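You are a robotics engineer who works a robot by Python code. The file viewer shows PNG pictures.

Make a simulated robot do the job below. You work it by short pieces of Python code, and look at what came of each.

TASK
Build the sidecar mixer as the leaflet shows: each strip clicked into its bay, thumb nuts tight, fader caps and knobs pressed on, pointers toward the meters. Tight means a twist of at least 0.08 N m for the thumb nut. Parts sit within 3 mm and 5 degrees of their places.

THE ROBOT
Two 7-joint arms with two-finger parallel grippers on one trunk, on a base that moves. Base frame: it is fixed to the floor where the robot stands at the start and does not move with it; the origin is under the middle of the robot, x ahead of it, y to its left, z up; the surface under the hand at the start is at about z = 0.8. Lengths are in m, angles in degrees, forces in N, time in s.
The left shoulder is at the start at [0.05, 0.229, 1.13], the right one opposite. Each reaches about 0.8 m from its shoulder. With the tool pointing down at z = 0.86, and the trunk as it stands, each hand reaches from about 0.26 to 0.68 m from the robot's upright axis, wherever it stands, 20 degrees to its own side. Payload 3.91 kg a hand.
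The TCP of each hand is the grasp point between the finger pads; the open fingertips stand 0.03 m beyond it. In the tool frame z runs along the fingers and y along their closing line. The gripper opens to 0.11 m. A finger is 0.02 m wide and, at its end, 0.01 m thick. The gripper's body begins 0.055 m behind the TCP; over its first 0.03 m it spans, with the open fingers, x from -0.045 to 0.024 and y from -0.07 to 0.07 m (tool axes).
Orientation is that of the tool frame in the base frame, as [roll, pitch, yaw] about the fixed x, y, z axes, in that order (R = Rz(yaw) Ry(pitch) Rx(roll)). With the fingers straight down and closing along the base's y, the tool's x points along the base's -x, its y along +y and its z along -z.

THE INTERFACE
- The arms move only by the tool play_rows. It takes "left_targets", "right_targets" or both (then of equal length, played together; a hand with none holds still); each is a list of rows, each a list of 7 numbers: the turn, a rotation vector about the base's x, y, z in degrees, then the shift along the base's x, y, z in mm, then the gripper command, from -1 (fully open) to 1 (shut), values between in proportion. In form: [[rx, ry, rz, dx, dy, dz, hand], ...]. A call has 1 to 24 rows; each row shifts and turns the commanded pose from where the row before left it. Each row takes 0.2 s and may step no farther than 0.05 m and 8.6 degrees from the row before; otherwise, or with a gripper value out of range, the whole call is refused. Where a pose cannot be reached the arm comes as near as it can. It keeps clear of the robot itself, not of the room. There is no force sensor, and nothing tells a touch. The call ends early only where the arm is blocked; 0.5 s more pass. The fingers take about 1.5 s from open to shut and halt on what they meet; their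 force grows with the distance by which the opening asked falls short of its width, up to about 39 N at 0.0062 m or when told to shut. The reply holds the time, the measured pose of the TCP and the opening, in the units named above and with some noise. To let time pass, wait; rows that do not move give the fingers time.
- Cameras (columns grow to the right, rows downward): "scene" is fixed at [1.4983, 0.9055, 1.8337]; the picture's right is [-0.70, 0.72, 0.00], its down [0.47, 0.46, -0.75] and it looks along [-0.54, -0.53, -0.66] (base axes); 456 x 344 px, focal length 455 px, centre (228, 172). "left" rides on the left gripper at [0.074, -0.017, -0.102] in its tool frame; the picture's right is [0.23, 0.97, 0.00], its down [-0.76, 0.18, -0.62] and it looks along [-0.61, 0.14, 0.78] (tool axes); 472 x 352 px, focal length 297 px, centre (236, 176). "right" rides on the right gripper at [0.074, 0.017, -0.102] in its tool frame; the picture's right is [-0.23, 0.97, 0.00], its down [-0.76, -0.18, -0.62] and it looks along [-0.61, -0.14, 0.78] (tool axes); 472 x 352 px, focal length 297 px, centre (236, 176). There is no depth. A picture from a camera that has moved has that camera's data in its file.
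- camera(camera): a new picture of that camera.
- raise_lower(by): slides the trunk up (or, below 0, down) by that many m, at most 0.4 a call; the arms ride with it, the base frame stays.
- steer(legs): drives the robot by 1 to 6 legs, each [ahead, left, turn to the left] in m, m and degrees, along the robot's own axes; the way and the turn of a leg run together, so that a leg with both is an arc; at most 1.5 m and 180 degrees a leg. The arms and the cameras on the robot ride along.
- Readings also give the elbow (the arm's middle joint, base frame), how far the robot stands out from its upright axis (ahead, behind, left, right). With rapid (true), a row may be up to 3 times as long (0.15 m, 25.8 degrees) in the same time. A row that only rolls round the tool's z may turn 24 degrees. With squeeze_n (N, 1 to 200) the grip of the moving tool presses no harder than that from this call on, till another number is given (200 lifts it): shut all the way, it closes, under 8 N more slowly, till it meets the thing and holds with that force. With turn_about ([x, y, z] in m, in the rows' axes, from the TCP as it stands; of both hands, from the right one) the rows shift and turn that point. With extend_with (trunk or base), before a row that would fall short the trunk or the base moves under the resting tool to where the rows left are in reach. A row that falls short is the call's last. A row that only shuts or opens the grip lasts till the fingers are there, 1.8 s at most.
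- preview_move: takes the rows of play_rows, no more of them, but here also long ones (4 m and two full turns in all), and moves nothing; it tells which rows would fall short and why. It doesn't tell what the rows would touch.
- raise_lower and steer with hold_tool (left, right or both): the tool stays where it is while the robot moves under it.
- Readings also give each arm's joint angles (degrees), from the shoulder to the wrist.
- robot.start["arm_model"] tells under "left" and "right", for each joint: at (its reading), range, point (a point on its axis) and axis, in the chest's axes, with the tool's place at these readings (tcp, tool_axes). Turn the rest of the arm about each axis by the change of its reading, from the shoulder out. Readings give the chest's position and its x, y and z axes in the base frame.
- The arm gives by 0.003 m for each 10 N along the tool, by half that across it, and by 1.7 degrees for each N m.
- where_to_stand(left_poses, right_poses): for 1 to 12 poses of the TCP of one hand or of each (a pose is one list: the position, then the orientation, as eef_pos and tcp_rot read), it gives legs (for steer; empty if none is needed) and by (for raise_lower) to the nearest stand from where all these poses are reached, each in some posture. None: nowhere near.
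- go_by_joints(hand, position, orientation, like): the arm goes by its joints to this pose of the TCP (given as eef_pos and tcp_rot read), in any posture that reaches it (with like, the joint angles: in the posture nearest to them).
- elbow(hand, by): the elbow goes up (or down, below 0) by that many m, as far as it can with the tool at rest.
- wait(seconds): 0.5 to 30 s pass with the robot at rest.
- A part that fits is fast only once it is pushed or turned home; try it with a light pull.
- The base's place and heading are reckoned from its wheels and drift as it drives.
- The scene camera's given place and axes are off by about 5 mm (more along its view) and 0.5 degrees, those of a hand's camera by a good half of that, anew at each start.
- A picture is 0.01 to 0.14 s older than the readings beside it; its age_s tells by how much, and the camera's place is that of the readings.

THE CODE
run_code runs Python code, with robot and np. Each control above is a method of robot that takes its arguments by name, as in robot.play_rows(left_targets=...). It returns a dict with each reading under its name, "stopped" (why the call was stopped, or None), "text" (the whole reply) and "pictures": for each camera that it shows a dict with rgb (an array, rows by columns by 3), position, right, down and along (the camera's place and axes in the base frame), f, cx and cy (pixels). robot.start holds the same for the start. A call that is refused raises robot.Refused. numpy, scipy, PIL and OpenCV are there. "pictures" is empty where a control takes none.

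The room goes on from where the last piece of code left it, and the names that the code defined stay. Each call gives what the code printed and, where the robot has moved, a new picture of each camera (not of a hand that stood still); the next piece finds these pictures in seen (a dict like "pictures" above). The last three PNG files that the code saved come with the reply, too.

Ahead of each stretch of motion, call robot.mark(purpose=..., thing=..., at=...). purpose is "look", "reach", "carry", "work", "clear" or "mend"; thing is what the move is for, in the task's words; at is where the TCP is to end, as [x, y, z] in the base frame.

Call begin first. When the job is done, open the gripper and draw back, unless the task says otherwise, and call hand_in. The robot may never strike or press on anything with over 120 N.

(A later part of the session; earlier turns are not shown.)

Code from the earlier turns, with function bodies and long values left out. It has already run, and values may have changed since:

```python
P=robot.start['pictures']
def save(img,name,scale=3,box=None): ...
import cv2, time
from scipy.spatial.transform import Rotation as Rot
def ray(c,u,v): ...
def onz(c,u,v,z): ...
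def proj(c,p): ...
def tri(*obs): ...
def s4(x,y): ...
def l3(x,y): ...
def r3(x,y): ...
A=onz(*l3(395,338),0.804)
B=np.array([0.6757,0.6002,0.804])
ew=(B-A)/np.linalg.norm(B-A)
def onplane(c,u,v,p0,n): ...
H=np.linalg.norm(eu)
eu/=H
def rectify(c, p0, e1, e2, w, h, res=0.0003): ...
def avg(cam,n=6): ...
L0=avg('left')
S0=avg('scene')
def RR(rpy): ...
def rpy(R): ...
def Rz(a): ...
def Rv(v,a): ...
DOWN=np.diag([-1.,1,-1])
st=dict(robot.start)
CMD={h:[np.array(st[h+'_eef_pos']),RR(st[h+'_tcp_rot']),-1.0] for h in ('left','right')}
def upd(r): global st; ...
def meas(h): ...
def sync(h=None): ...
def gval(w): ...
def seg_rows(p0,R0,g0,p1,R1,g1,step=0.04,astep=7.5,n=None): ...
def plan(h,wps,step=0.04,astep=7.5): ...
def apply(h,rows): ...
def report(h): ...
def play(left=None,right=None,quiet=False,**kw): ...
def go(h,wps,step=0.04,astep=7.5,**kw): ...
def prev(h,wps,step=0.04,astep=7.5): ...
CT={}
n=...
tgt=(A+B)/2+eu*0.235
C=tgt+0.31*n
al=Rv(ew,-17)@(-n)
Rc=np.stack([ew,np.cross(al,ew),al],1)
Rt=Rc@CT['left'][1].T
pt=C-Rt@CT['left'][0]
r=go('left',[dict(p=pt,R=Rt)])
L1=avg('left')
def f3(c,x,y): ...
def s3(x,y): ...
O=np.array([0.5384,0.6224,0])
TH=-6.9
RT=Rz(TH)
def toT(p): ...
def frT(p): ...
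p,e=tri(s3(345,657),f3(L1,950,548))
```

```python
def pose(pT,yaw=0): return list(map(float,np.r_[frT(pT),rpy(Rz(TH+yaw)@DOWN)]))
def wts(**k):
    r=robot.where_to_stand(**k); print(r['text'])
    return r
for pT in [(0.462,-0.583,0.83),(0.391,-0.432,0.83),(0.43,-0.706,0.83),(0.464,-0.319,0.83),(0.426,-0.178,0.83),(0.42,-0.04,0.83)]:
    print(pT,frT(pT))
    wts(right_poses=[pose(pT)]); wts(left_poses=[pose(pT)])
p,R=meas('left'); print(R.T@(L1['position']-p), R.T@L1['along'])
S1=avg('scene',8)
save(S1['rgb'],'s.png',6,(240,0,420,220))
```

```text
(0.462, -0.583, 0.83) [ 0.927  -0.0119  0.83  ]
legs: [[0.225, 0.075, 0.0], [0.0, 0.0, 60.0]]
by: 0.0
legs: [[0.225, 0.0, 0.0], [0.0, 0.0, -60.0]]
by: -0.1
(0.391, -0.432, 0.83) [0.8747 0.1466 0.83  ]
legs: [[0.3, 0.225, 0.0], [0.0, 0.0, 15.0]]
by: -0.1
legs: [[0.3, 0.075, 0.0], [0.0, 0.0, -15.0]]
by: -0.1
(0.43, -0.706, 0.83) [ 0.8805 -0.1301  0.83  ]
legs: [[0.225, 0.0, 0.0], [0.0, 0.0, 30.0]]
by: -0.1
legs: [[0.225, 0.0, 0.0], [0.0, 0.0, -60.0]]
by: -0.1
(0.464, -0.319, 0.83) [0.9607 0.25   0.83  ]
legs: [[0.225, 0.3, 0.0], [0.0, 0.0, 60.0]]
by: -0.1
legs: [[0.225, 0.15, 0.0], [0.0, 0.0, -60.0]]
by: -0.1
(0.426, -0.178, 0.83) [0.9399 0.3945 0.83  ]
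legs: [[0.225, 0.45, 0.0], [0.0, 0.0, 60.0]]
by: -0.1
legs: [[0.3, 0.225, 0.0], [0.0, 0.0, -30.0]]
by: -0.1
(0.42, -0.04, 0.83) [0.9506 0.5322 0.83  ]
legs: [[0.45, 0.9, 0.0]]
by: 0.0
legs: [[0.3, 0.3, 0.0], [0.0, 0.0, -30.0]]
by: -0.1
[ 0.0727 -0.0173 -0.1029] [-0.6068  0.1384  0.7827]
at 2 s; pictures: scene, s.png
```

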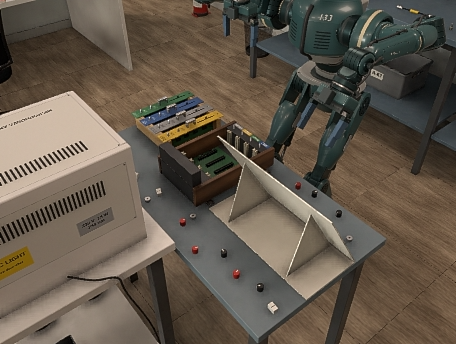

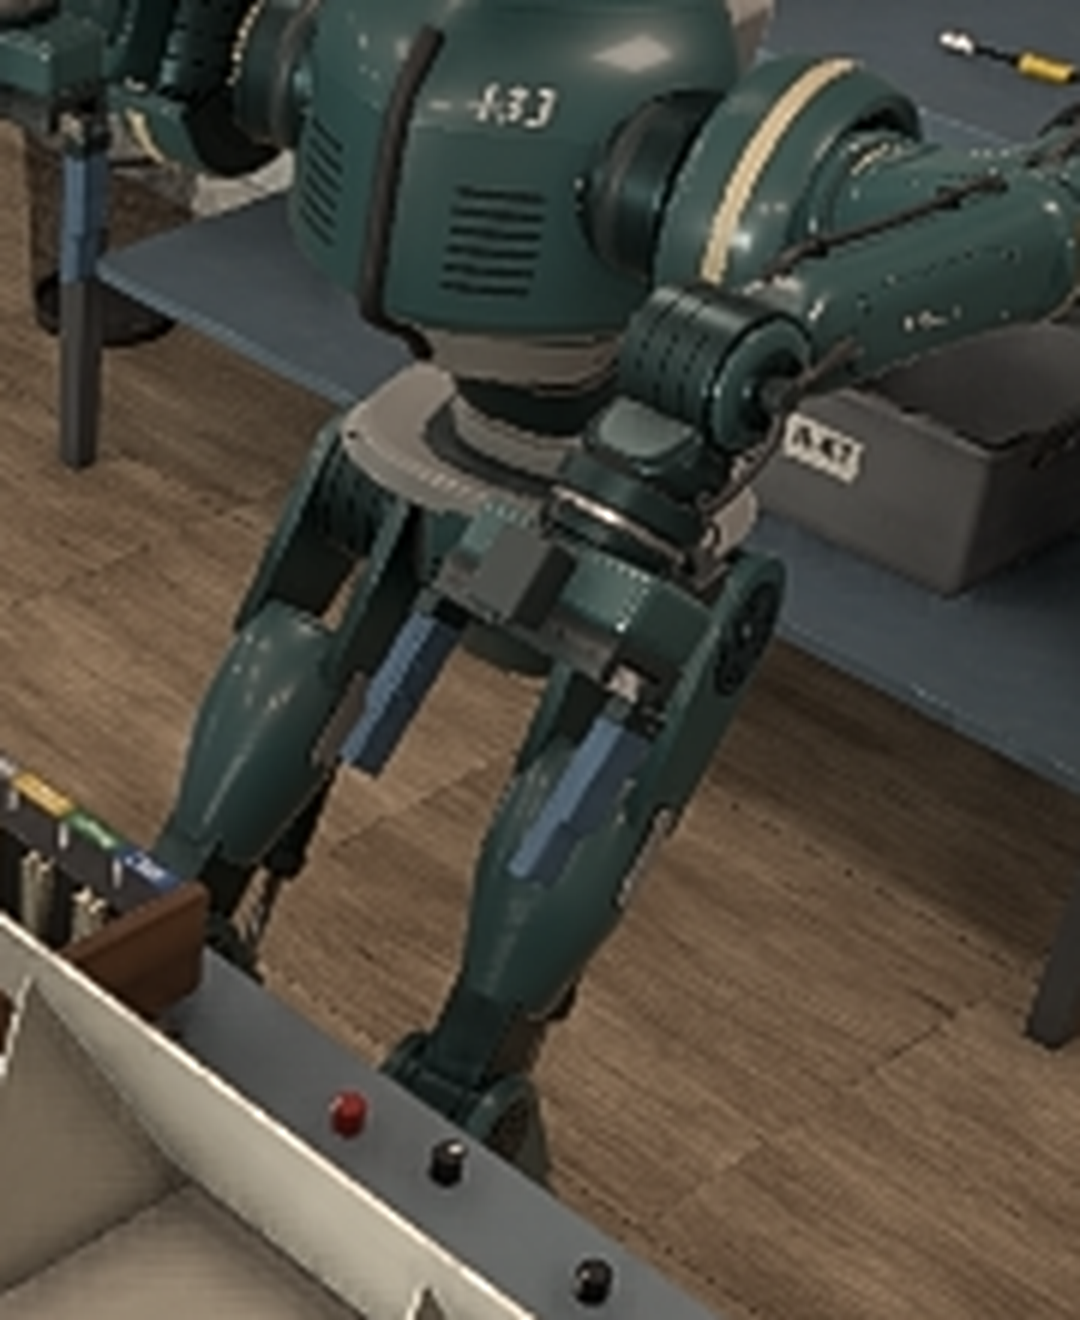

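```python
AM=robot.start['arm_model']
def fk(h,q,full=False):
    m=AM[h]; R=np.eye(3); t=np.zeros(3); pts=[]
    for i in range(7):
        a=np.array(m['axis'][i]);a=a/np.linalg.norm(a); p=np.array(m['point'][i])
        pts.append(R@p+t)
        Ri=Rot.from_rotvec(a*np.radians(q[i]-m['at'][i])).as_matrix()
        t=t+R@(p-Ri@p); R=R@Ri
    p=R@np.array(m['tcp'])+t; Rt=R@np.array(m['tool_axes']).T
    return (p,Rt,pts) if full else (p,Rt)
def chest(s=None):
    s=s or st
    return np.array(s['chest position']),np.array(s['chest axes']).T
for s,c in ((robot.start,L0),(st,L1)):
    cp,cR=chest(s); p,R=fk('left',s['left_joint angles']); p=cp+cR@p; R=cR@R
    print('fk',p,rpy(R),'read',s['left_eef_pos'],s['left_tcp_rot'])
    print('cam in fk frame',R.T@(c['position']-p),R.T@c['along'],R.T@c['right'])
print('cam in cmd frame',CMD['left'][1].T@(L1['position']-CMD['left'][0]),CMD['left'][1].T@L1['along'],CMD['left'][1].T@L1['right'])
def s6(x,y): return (S1,240+x/6,y/6)
# hip disc centre (outer face of left hip), on plane x~0
for nm,q in dict(hip=(742,640),knee=(600,930),ankle=(490,1130)).items():
    for xx in (0,0.05,0.1): print(nm,onplane(*s6(*q),np.array([xx,0,0]),np.array([1.,0,0])))
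for nm,q in dict(chestbar=(375,310),chestbar2=(405,120),discfront=(470,515)).items(): print(nm,onplane(*s6(*q),np.zeros(3),np.array([0,1.,0])))
# symmetric pair
from scipy.optimize import least_squares
def symm(a,b):
    f=lambda p: np.r_[proj(S1,p)-np.array(s6(*a)[1:]),proj(S1,p*[1,-1,1])-np.array(s6(*b)[1:])]
    r=least_squares(f,[0,0.1,0.7]); return r.x,r.fun
print(symm((565,780),(285,610)))
print(symm((770,560),(330,425)))
print(symm((475,1000),(195,830)))
```

```text
fk [0.4367 0.3243 1.1622] [ 179.9801    0.0415 -179.9836] read [0.4367, 0.3236, 1.1632] [180.0, 0.0, 180.0]
cam in fk frame [ 0.0745 -0.0161 -0.1025] [-0.6058  0.1419  0.783 ] [0.2282 0.9736 0.0001]
fk [0.6244 0.3959 1.1302] [169.7421  37.0923 156.3585] read [0.6249, 0.3962, 1.1301] [169.6, 37.1, 156.4]
cam in fk frame [ 0.0725 -0.0172 -0.1025] [-0.6068  0.1411  0.7822] [0.2267 0.974  0.0003]
cam in cmd frame [ 0.0727 -0.0168 -0.1018] [-0.6079  0.1401  0.7815] [0.2253 0.9743 0.0007]
hip [0.     0.2118 0.8269]
hip [0.05   0.235  0.8605]
hip [0.1    0.2581 0.8941]
knee [0.     0.1531 0.5436]
knee [0.05   0.1782 0.5867]
knee [0.1    0.2033 0.6297]
ankle [0.     0.093  0.2987]
ankle [0.05   0.1201 0.3499]
ankle [0.1    0.1472 0.4012]
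chestbar [0.1655 0.     1.0517]
chestbar2 [0.1571 0.     1.1714]
discfront [0.0188 0.     0.8441]
(array([0.0515, 0.132 , 0.7097]), array([ 1.091 , -2.2563, -1.1696,  2.4188]))
(array([-0.0709,  0.183 ,  0.8295]), array([-1.4488,  3.4282,  1.5965, -3.7776]))
(array([0.1329, 0.1359, 0.5513]), array([ 0.5682, -1.0383, -0.6091,  1.1131]))
at 2 s; pictures: none, as the robot has not moved
```

```python
def ik(h,p,R,q0,w=0.002,elb=None,we=0.0):
    lo,hi=np.array(AM[h]['range']).T
    q0=np.clip(q0,lo+0.01,hi-0.01)
    def f(q):
        pp,RRr,pts=fk(h,q,True)
        r=np.r_[(pp-p)*100,Rot.from_matrix(RRr@R.T).as_rotvec()*20,(q-q0)*w]
        if elb is not None: r=np.r_[r,(pts[3]-elb)*we]
        return r
    r=least_squares(f,q0,bounds=(lo,hi),max_nfev=60)
    return r.x,np.linalg.norm(r.fun[:6])
def stand_tf(X,Y,hd,zc):
    return np.array([X,Y,zc]),Rz(hd)
tg=dict(blueH=(0.17,-0.88,0.93),greenH=(0.17,-0.95,0.93),bayMic=(0.17,-0.49,1.02),bayMas=(0.17,-0.62,0.92),studMic=(0.055,-0.49,0.905),studMas=(0.055,-0.62,0.905),nutF=(0.462,-0.583,0.83),nutG=(0.391,-0.432,0.83),red=(0.431,-0.43,0.83),cap=(0.43,-0.706,0.83),nutA=(0.09,-0.065,0.83),nutB=(0.09,-0.17,0.83),redN=(0.044,-0.316,0.83))
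t0=time.time()
for (X,Y,hd,zc) in [(-0.25,-0.52,25,1.2)]:
    c,Rb=stand_tf(X,Y,hd,zc)
    for h in ('right','left'):
        for k,v in tg.items():
            q,e=ik(h,Rb.T@(np.array(v)-c),Rb.T@DOWN,np.array(AM[h]['at']))
            print(h,k,np.round(q),round(e,2),np.round(Rb@fk(h,q,True)[2][3]+c,2))
print(time.time()-t0)
```

```text
right blueH [  87.  114. -104.  121.  -98.   75. -148.] 0.0 [-0.09 -1.02  1.2 ]
right greenH [  89.  119. -105.  111.  -95.   75. -163.] 0.0 [-0.11 -1.02  1.2 ]
right bayMic [ 86.  44. -83. 117. -91.  95. -82.] 0.0 [ 0.19 -0.79  1.19]
right bayMas [  76.   70.  -94.  128. -104.   80.  -95.] 0.0 [ 0.12 -0.91  1.17]
right studMic [  69.   38.  -92.  131. -113.   89.  -61.] 0.0 [ 0.18 -0.76  1.11]
right studMas [  78.   66. -108.  144. -115.   78.  -74.] 1.12 [ 0.13 -0.9   1.16]
right nutF [  72.   19.  -89.   15.  -90.   73. -160.] 0.02 [ 0.19 -0.66  1.11]
right nutG [  73.   12.  -92.   32.  -94.   73. -134.] 0.0 [ 0.18 -0.62  1.11]
right red [  73.    2.  -88.    8.  -94.   70. -149.] 1.53 [ 0.16 -0.57  1.11]
right cap [  69.   49.  -89.   51.  -92.   70. -152.] 0.0 [ 0.17 -0.82  1.12]
right nutA [  66.  -23.  -90.   40. -112.   64.  -90.] 8.45 [ 0.06 -0.47  1.09]
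right nutB [  66.  -23.  -90.   38. -111.   77.  -91.] 0.79 [ 0.06 -0.47  1.09]
right redN [  67.    5.  -98.   91. -114.   81.  -65.] 0.0 [ 0.15 -0.59  1.07]
left blueH [-66. 147.  69. 137.  91. -22.  80.] 51.44 [-0.14 -0.05  1.3 ]
left greenH [-66. 147.  71. 138.  91. -20.  82.] 57.37 [-0.14 -0.05  1.3 ]
left bayMic [-66. 147.  70. 122. 101. -44.  60.] 19.17 [-0.14 -0.05  1.3 ]
left bayMas [-66. 147.  62. 130.  91. -29.  70.] 31.21 [-0.14 -0.05  1.3 ]
left studMic [-66. 147.  55. 135.  87. -36.  73.] 18.37 [-0.14 -0.04  1.3 ]
left studMas [-66. 147.  60. 139.  86. -30.  79.] 27.97 [-0.14 -0.05  1.3 ]
left nutF [-66. 147.  55. 113.  93. -20.  53.] 47.75 [-0.14 -0.04  1.3 ]
left nutG [-66. 147.  50. 109.  96. -23.  46.] 35.24 [-0.14 -0.04  1.3 ]
left red [-66. 147.  50. 107.  97. -22.  44.] 37.82 [-0.14 -0.04  1.3 ]
left cap [-66. 147.  58. 119.  90. -19.  61.] 53.37 [-0.14 -0.05  1.3 ]
left nutA [-66. 147.  21.  96. 114. -30.  13.] 5.09 [-0.14 -0.04  1.29]
left nutB [-66. 147.  29. 108.  98. -31.  36.] 6.95 [-0.14 -0.04  1.29]
left redN [-66. 147.  36. 126.  81. -32.  63.] 11.02 [-0.14 -0.04  1.29]
3.281224250793457
at 2 s; pictures: none, as the robot has not moved
```

```python
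def leg_to(XY,hd):
    x,y,h=st['robot x, y, heading']; t=frT([XY[0],XY[1],0]); th=np.radians(hd+TH-h)
    d=Rz(-h)[:2,:2]@(t[:2]-[x,y])
    V=np.eye(2) if abs(th)<1e-4 else np.array([[np.sin(th),-(1-np.cos(th))],[1-np.cos(th),np.sin(th)]])/th
    a=np.linalg.solve(V,d); return [float(a[0]),float(a[1]),float(np.degrees(th))]
c,Rb=stand_tf(-0.275,-0.62,45,1.13)
for k,v in tg.items():
    q,e=ik('right',Rb.T@(np.array(v)-c),Rb.T@DOWN,np.array(AM['right']['at']))
    print(k,np.round(q),round(e,2),np.round(Rb@fk('right',q,True)[2][3]+c,2))
lg=leg_to((-0.275,-0.62),45); print(lg)
robot.mark(purpose='reach',thing='blue strip',at=list(map(float,frT((0.17,-0.88,0.93)))))
r=upd(robot.steer(legs=[lg])); print(r['text']); sync()
x,y,h=st['robot x, y, heading']; print(toT([x,y,0]),h-TH)
```

```text
blueH [  99.  138.  -95.  133.  -94.   95. -140.] 0.0 [-0.07 -1.06  1.09]
greenH [ 100.  145.  -93.  124.  -96.   97. -156.] 0.0 [-0.11 -1.05  1.08]
bayMic [ 94.  54. -79. 114. -82. 102. -74.] 0.0 [ 0.23 -0.78  1.15]
bayMas [ 86.  83. -90. 133. -93.  87. -84.] 0.0 [ 0.18 -0.92  1.13]
studMic [ 79.  46. -85. 131. -99.  92. -51.] 0.0 [ 0.23 -0.73  1.09]
studMas [ 109.   68. -121.  144.  -91.   78.  -61.] 2.91 [ 0.21 -0.85  1.16]
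nutF [  76.   51.  -88.   47.  -91.   78. -139.] 0.0 [ 0.23 -0.76  1.08]
nutG [  78.   34.  -89.   47.  -93.   79. -122.] 0.0 [ 0.22 -0.67  1.08]
red [  79.   21.  -89.   17.  -90.   79. -139.] 0.01 [ 0.19 -0.61  1.07]
cap [  75.   74.  -92.   71.  -89.   74. -139.] 0.0 [ 0.2  -0.88  1.1 ]
nutA [ 78. -23. -90.  15. -98.  67. -97.] 7.44 [ 0.02 -0.46  1.07]
nutB [ 79. -21. -94.  14. -93.  80. -99.] 0.02 [ 0.02 -0.46  1.07]
redN [  75.   16.  -91.   90. -104.   85.  -60.] 0.0 [ 0.18 -0.58  1.05]
[0.19763838812461315, -0.02621641570657949, 38.2]
time: 4.1
left_eef_pos: [0.4302, 0.7382, 1.1304]
left_tcp_rot: [169.7, 37.0, -164.8]
left_opening: 0.1101
left_joint angles: [-45.4, 130.6, 44.3, 72.9, 114.4, -52.0, -6.6]
left_elbow: [0.0683, 0.5278, 1.2681]
right_eef_pos: [0.5601, 0.2258, 1.1713]
right_tcp_rot: [180.0, 0.0, -141.3]
right_opening: 0.1101
right_joint angles: [108.5, 24.7, -70.6, 92.8, -69.9, 115.2, -104.4]
right_elbow: [0.6564, -0.0279, 1.2273]
trunk travel left (down, up): [-0.35, 0.153]
robot x, y, heading: [0.1886, 0.0386, 38.8]
stands out: [0.669, 0.295, 0.526, 0.409]
chest position: [0.1886, 0.0386, 1.1302]
chest axes: [[0.7805, 0.6251, 0.0002], [-0.6251, 0.7805, 0.0001], [-0.0001, -0.0002, 1.0]]
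[-0.2771 -0.6216  0.    ] 45.699999999999996
at 4 s; pictures: scene, right, left
```

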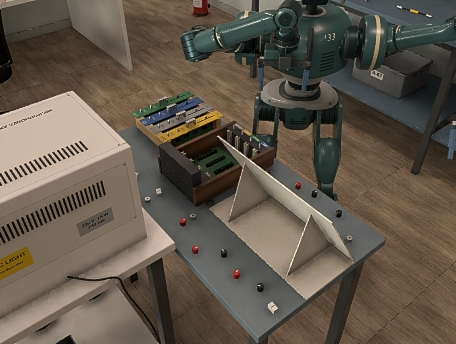

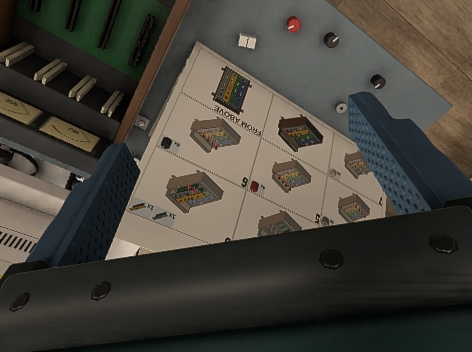

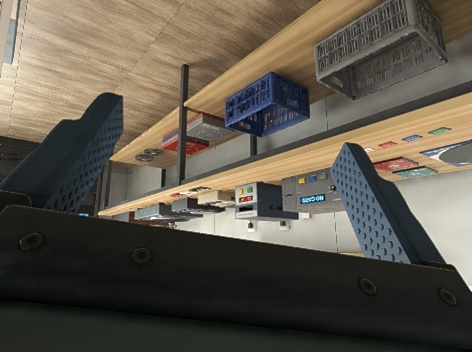

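```python
V={}
def snap(name,h='right',n=6):
    c=avg(h,n); c['st']={k:v for k,v in st.items() if k not in('pictures','text')}; c['h']=h; c['cmd']=[CMD[h][0].copy(),CMD[h][1].copy(),CMD[h][2]]
    V[name]=c; return c
def YT(a): return Rz(TH+a)@DOWN
def show(c,name,scale=3,box=None):
    save(c['rgb'],name,scale,box)
snap('a0')
save(rectify(V['a0'],B+eu*H+ew*0.01,-ew,-eu,0.44,0.32),'leaf.png',1)
go('right',[dict(p=frT((0.07,-0.50,1.09)),R=YT(22))]); snap('a1')
go('right',[dict(p=frT((0.08,-0.60,1.03)),R=YT(5))]); snap('a2')
show(V['a1'],'a1.png');show(V['a2'],'a2.png')
```

```text
right t 5.4 pos [0.5467 0.1169 1.0887] rpy [ 179.9    0.2 -165. ] open 0.1101 err mm [-1.1 -0.7 -1.3] deg [ 0.15 -0.17 -0.1 ] q [114.2, 48.3, -85.3, 123.8, -63.9, 99.4, -77.9] stopped None
right t 6.4 pos [0.5441 0.0179 1.0291] rpy [179.6   0.1 177.9] open 0.1101 err mm [-1.6  0.8 -0.9] deg [ 0.4  -0.11 -0.2 ] q [110.5, 71.6, -87.4, 142.9, -68.6, 97.6, -66.2] stopped None
at 6 s; pictures: scene, right, leaf.png, a1.png, a2.png
```

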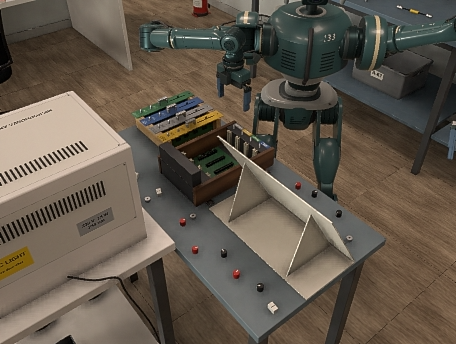

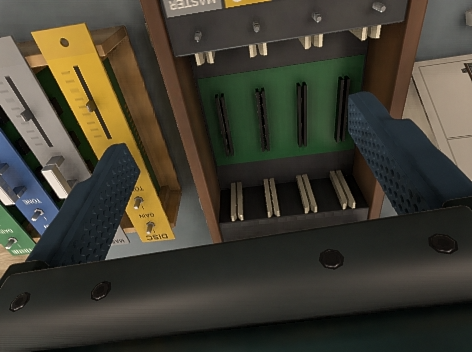

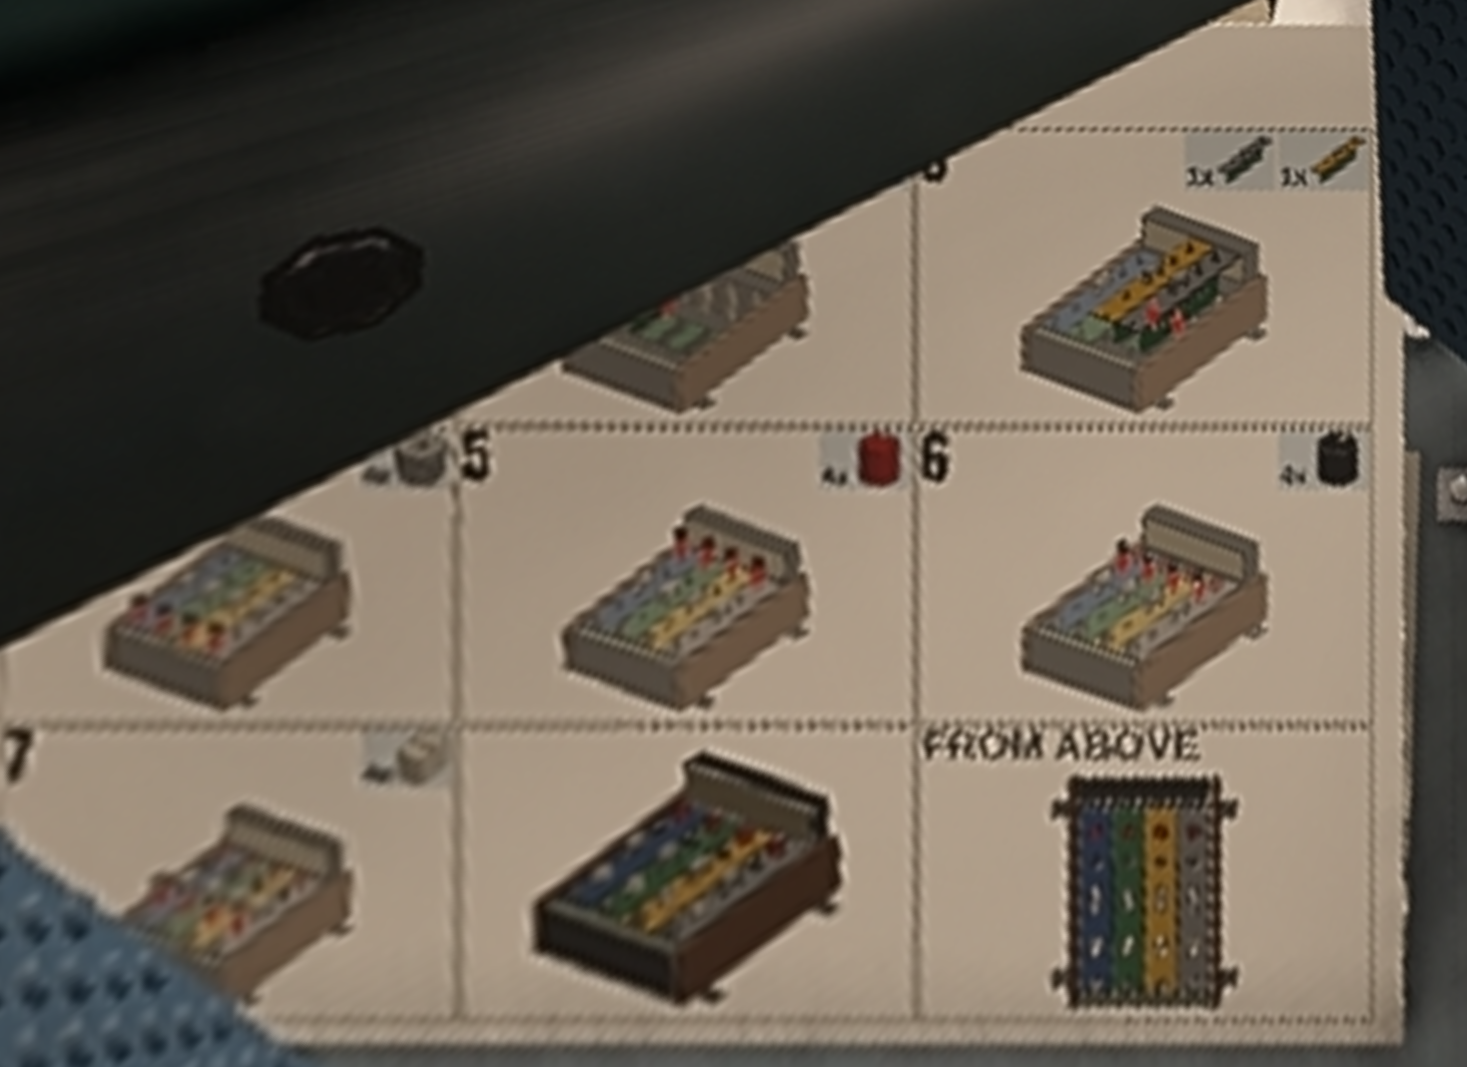

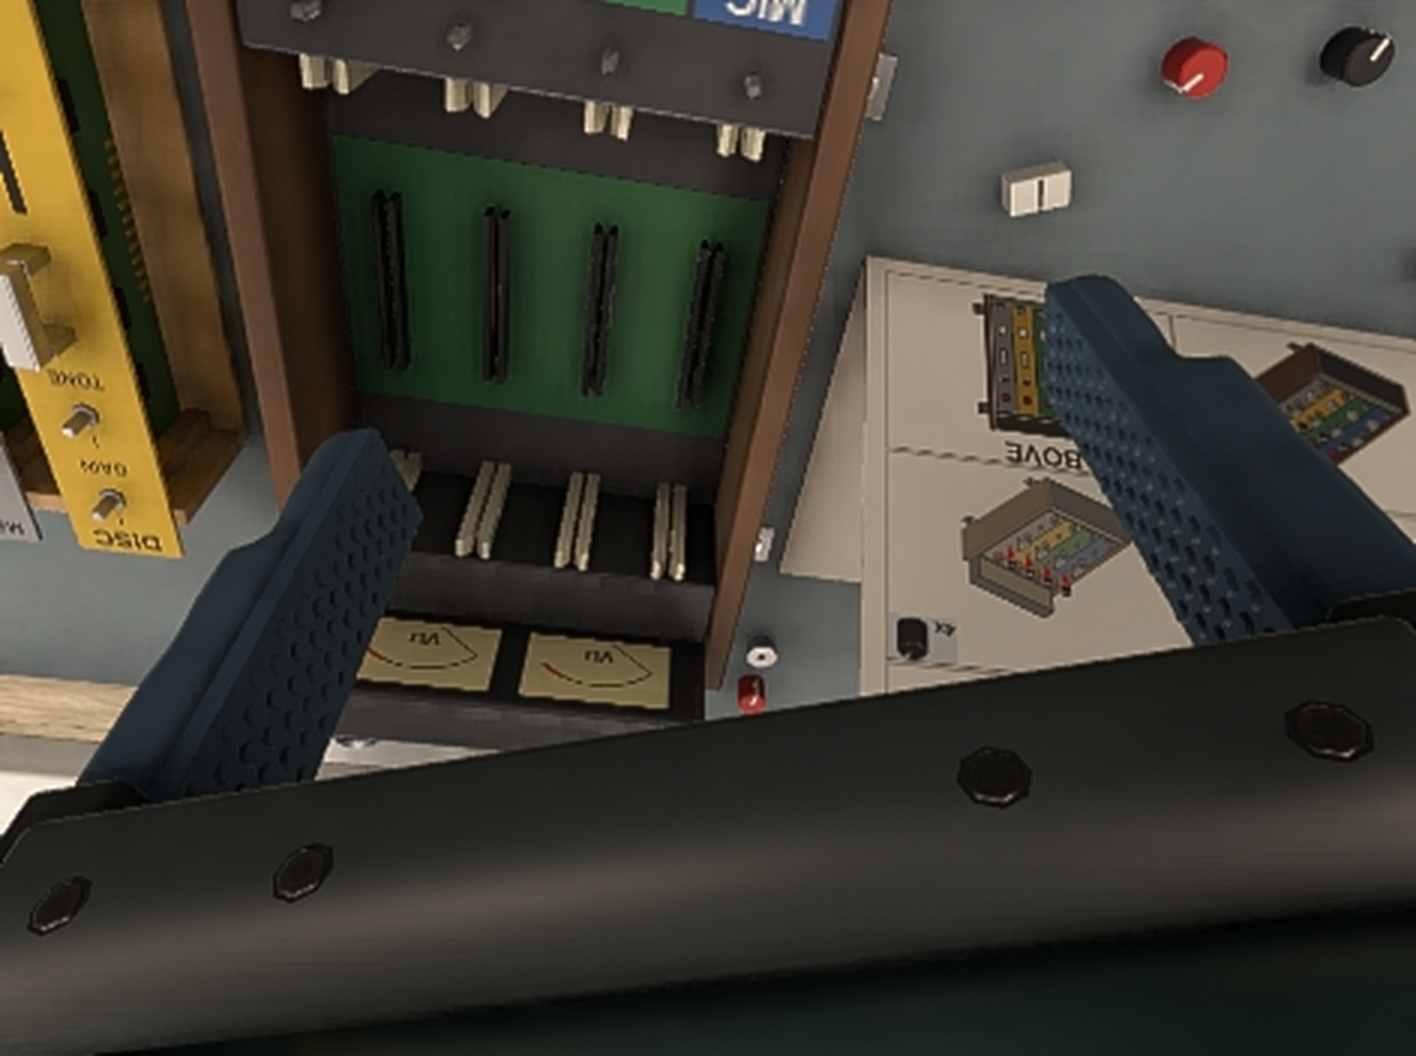

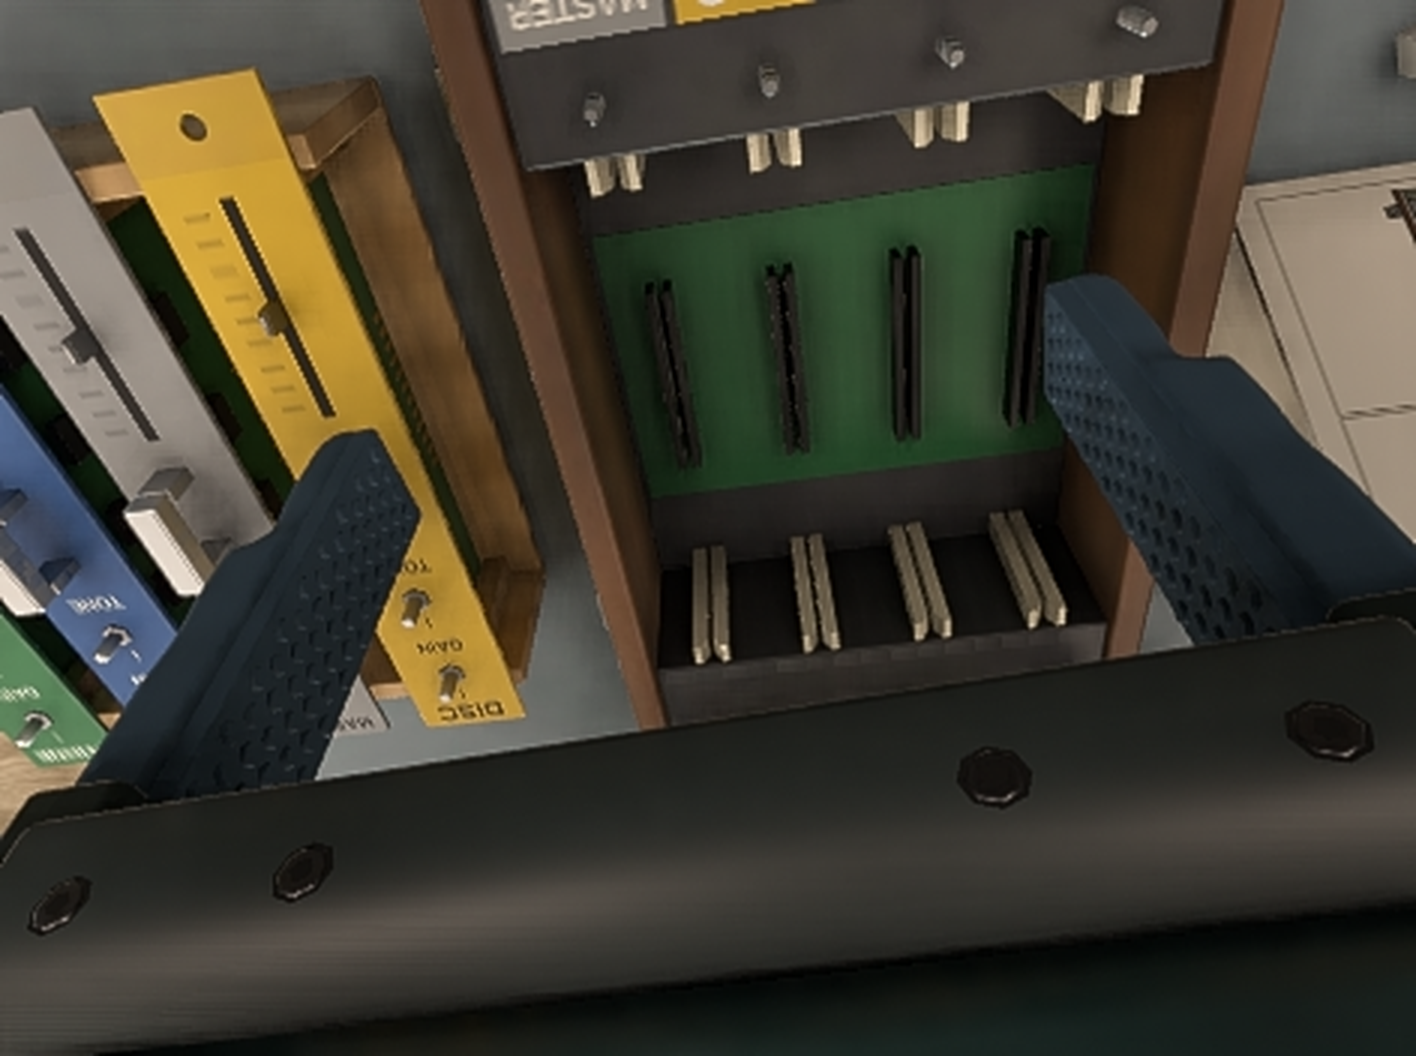

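```python
def v3(n,x,y): return (V[n],x/3,y/3)
for nm,o in dict(studMic=[v3('a1',755,89),v3('a2',1148,25)],studMas=[v3('a1',297,12),v3('a2',592,118)],shaftY=[v3('a1',97,515),v3('a2',445,697)],yc=[v3('a1',182,556),v3('a2',523,715)],yc2=[v3('a1',83,548),v3('a2',428,726)],pcb=[v3('a1',334,135),v3('a2',596,236)],
   gfar=[v3('a1',656,577),v3('a2',1033,626)],gnear=[v3('a1',724,156),v3('a2',1089,121)]).items():
    p,e=tri(*o); print(nm,toT(p),e)
print('blue handle',toT(onz(*r3(485,530),0.9)),'green',toT(onz(*r3(305,317),0.875)),'blue hole',toT(onz(*r3(430,304),0.875)),'yel hole',toT(onz(*r3(690,280),0.875)),toT(onz(*v3('a2',193,127),0.875)))
prev('right',[dict(p=frT((0.125,-0.72,1.03)),R=YT(5)),dict(p=frT((0.125,-0.82,1.0)),R=YT(0)),dict(p=frT((0.15,-0.86,0.92)))])
```

```text
studMic [ 0.0587 -0.4855  0.8833] [array([-0.1,  0.5]), array([ 0.1, -0.7])]
studMas [ 0.0592 -0.627   0.8837] [array([-0.,  1.]), array([-0.1, -1.1])]
shaftY [ 0.2678 -0.7359  0.8888] [array([-0.6,  0.5]), array([ 0.5, -0.7])]
yc [ 0.3031 -0.7154  0.8719] [array([-0.6,  0.6]), array([ 0.5, -0.8])]
yc2 [ 0.3067 -0.7616  0.8698] [array([-0.6,  0.4]), array([ 0.4, -0.6])]
pcb [ 0.1182 -0.6465  0.8061] [array([ 0., -0.]), array([0., 0.])]
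gfar [ 0.2852 -0.4912  0.8679] [array([-0.2,  0.4]), array([ 0.1, -0.5])]
gnear [ 0.0854 -0.4907  0.8652] [array([-0.1,  0.3]), array([ 0. , -0.3])]
blue handle [ 0.1656 -0.8636  0.9   ] green [ 0.046  -0.9254  0.875 ] blue hole [ 0.0461 -0.8633  0.875 ] yel hole [ 0.0478 -0.7379  0.875 ] [ 0.0482 -0.7364  0.875 ]
10 right hand would fall short: row 2, 3, 5, 6, 7, 8, 9 (row 2: joint 4 at its end (1 is at the shoulder); short by 0.032 m and 0.0 degrees; another posture of the arm reaches the last pose; with extend_with the robot looks for a place from which the rows are in reach)
at 6 s; pictures: scene
```

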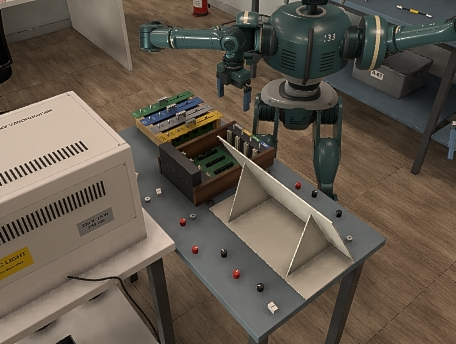

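```python
EX=RT[:,0];EY=RT[:,1];EZ=np.array([0,0,1.])
def TILT(a,yaw=0): return Rv(Rz(yaw)@EY,a)@YT(yaw)   # +a: wrist farther out than the TCP
w=[dict(p=frT((0.135,-0.70,1.02)),R=TILT(12)),dict(p=frT((0.14,-0.85,1.0)),R=TILT(12)),dict(p=frT((0.165,-0.863,0.96)),R=YT(0)),dict(p=frT((0.165,-0.863,0.915)))]
print(toT(w[0]['p']-w[0]['R'][:,2]*0.19))
prev('right',w)
```

```text
[ 0.1745 -0.7     1.2058]
11 every row is in reach
at 6 s; pictures: scene
```

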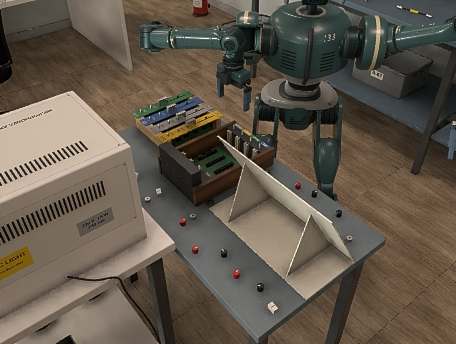

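```python
go('right',w[:1]); snap('a3')
go('right',w[1:2]); snap('a4')
show(V['a3'],'a3.png');show(V['a4'],'a4.png')
for n_ in V:
    c=V[n_]; s=c['st']; cp,cR=chest(s); p,R=fk('right',s['right_joint angles']); p=cp+cR@p; R=cR@R
    pr,Rr=np.array(s['right_eef_pos']),RR(s['right_tcp_rot']); pc,Rc_=c['cmd'][:2]
    print(n_,'fk',R.T@(c['position']-p),R.T@c['along'],'| read',Rr.T@(c['position']-pr),Rr.T@c['along'],'| cmd',Rc_.T@(c['position']-pc),Rc_.T@c['along'])
```

```text
right t 7.4 pos [ 0.5897 -0.0867  1.0217] rpy [179.8 -12.4 173.2] open 0.1101 err mm [1.4 2.  1.7] deg [0.24 0.37 0.06] q [106.2, 99.1, -86.3, 135.1, -64.7, 106.5, -93.3] stopped None
right t 8.7 pos [ 0.576  -0.2378  1.0003] rpy [179.7 -11.9 173.3] open 0.1101 err mm [0.7 0.5 0.3] deg [ 0.28 -0.13  0.14] q [84.1, 132.2, -74.3, 132.0, -70.4, 103.8, -132.1] stopped None
a0 fk [ 0.0751  0.0176 -0.1044] [-0.6091 -0.1399  0.7806] | read [ 0.0746  0.0177 -0.1054] [-0.6079 -0.1401  0.7816] | cmd [ 0.0746  0.0177 -0.1054] [-0.6079 -0.1401  0.7816]
a1 fk [ 0.0753  0.0183 -0.1046] [-0.6068 -0.1397  0.7824] | read [ 0.0746  0.0186 -0.1047] [-0.6074 -0.1404  0.7819] | cmd [ 0.0762  0.0182 -0.1032] [-0.6099 -0.1401  0.78  ]
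a2 fk [ 0.0753  0.0165 -0.105 ] [-0.6077 -0.1415  0.7815] | read [ 0.0744  0.0169 -0.1051] [-0.6077 -0.1423  0.7814] | cmd [ 0.0761  0.0172 -0.1042] [-0.6085 -0.139   0.7813]
a3 fk [ 0.0754  0.0168 -0.1042] [-0.6068 -0.1409  0.7822] | read [ 0.0755  0.0162 -0.1035] [-0.607  -0.1407  0.782 ] | cmd [ 0.0741  0.0179 -0.106 ] [-0.6018 -0.1372  0.7867]
a4 fk [ 0.0761  0.0163 -0.1025] [-0.6073 -0.1412  0.7818] | read [ 0.0748  0.0163 -0.1028] [-0.6051 -0.1437  0.783 ] | cmd [ 0.0745  0.0161 -0.1032] [-0.607  -0.1381  0.7826]
at 9 s; pictures: scene, right, a3.png, a4.png
```

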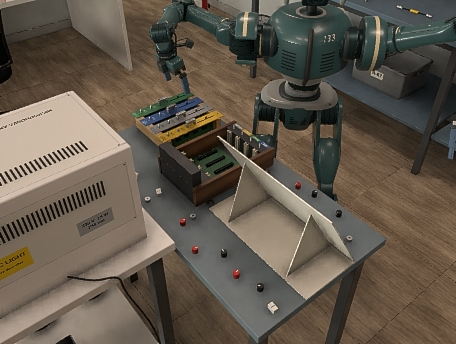

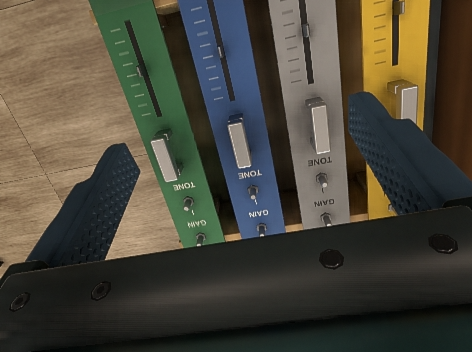

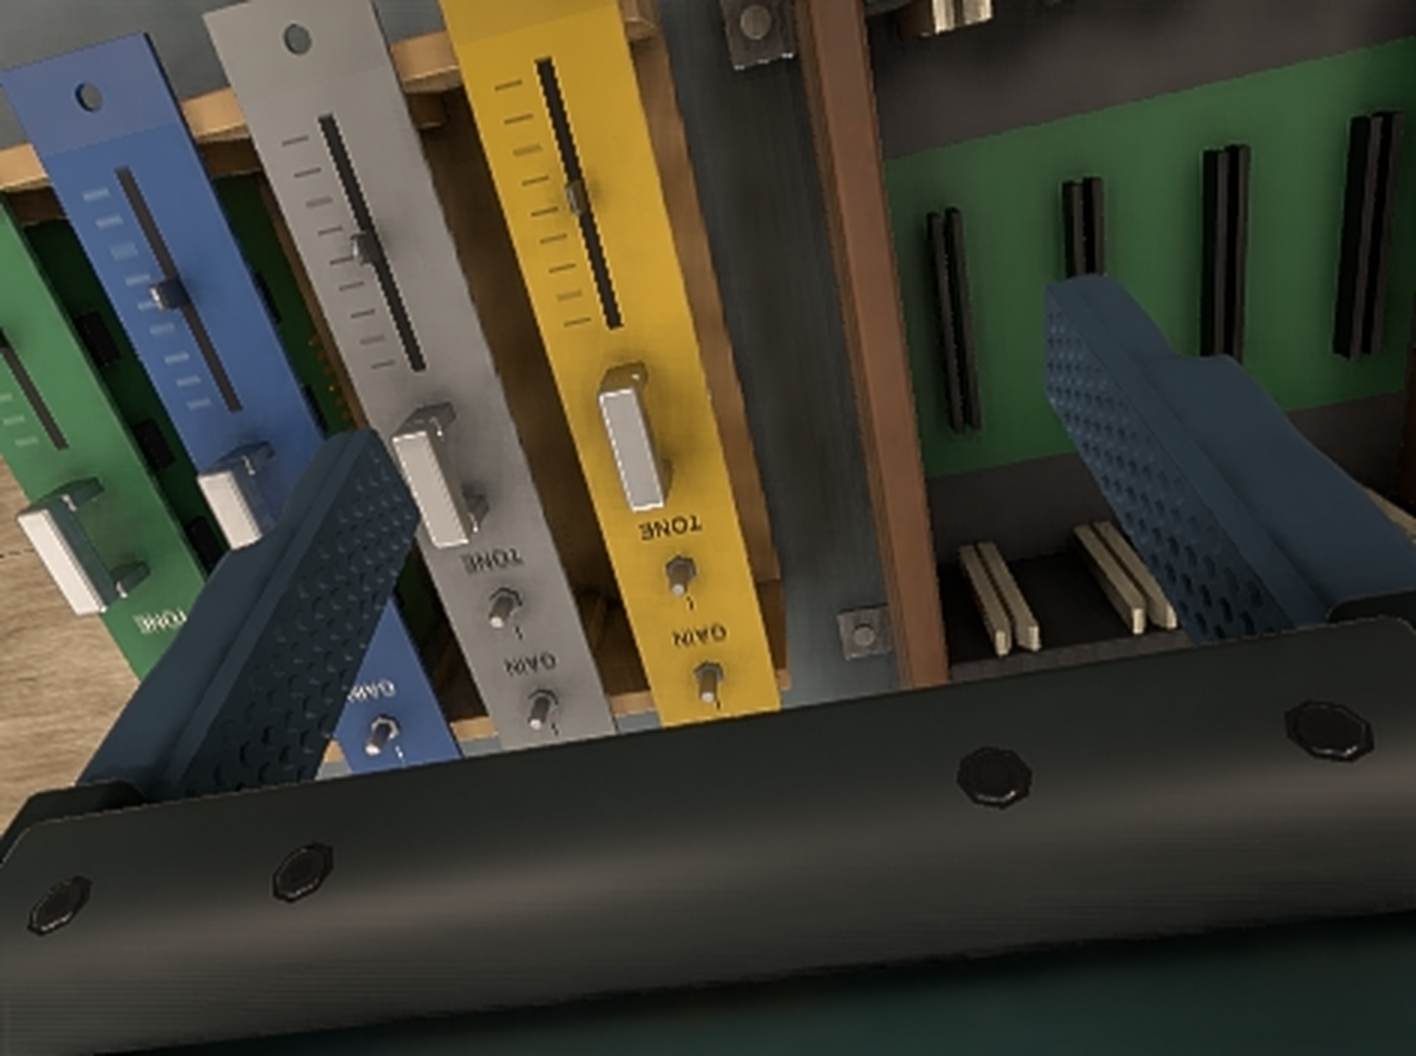

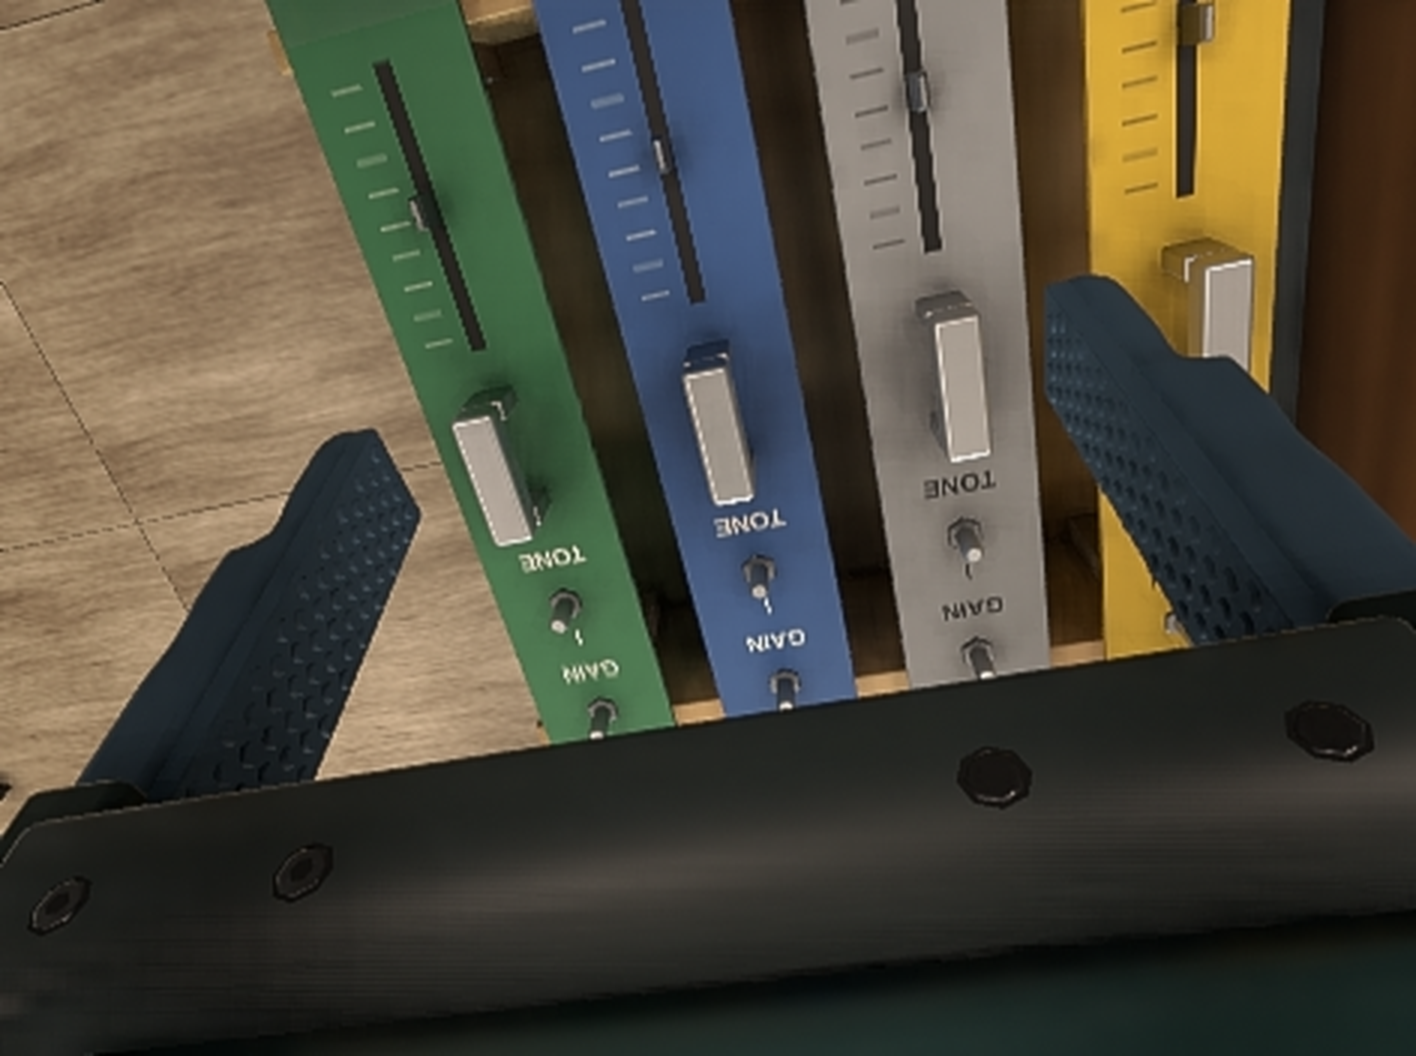

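```python
def ortho(c,X0,X1,Y0,Y1,z,res=0.0003):
    # picture as seen from the robot's side: up = +X', left = +Y'
    return rectify(c,frT((X1,Y1,z)),-EY,-EX,Y1-Y0,X1-X0,res)
def grid(im,X0,X1,Y0,Y1,res,step=0.02,col=(0,255,255),lines=False):
    im=im.copy()
    for X in np.arange(np.ceil(X0/step)*step,X1,step):
        r=int(round((X1-X)/res)); cv2.putText(im,'%d'%round(X*1000),(2,r+4),cv2.FONT_HERSHEY_SIMPLEX,0.4,col,1)
        for Y in np.arange(np.ceil(Y0/step)*step,Y1,step):
            cc=int(round((Y1-Y)/res)); cv2.drawMarker(im,(cc,r),col,cv2.MARKER_CROSS,5,1)
    for Y in np.arange(np.ceil(Y0/step)*step,Y1,step):
        cc=int(round((Y1-Y)/res)); cv2.putText(im,'%d'%round(Y*1000),(cc-18,12),cv2.FONT_HERSHEY_SIMPLEX,0.4,col,1)
    return im
box=(0.01,0.33,-0.96,-0.44)
for n_ in ('a2','a3','a4'):
    save(grid(ortho(V[n_],*box,0.872,0.00035),*box,0.00035),n_+'.png',1)
```

```text
at 9 s; pictures: a2.png, a3.png, a4.png
```

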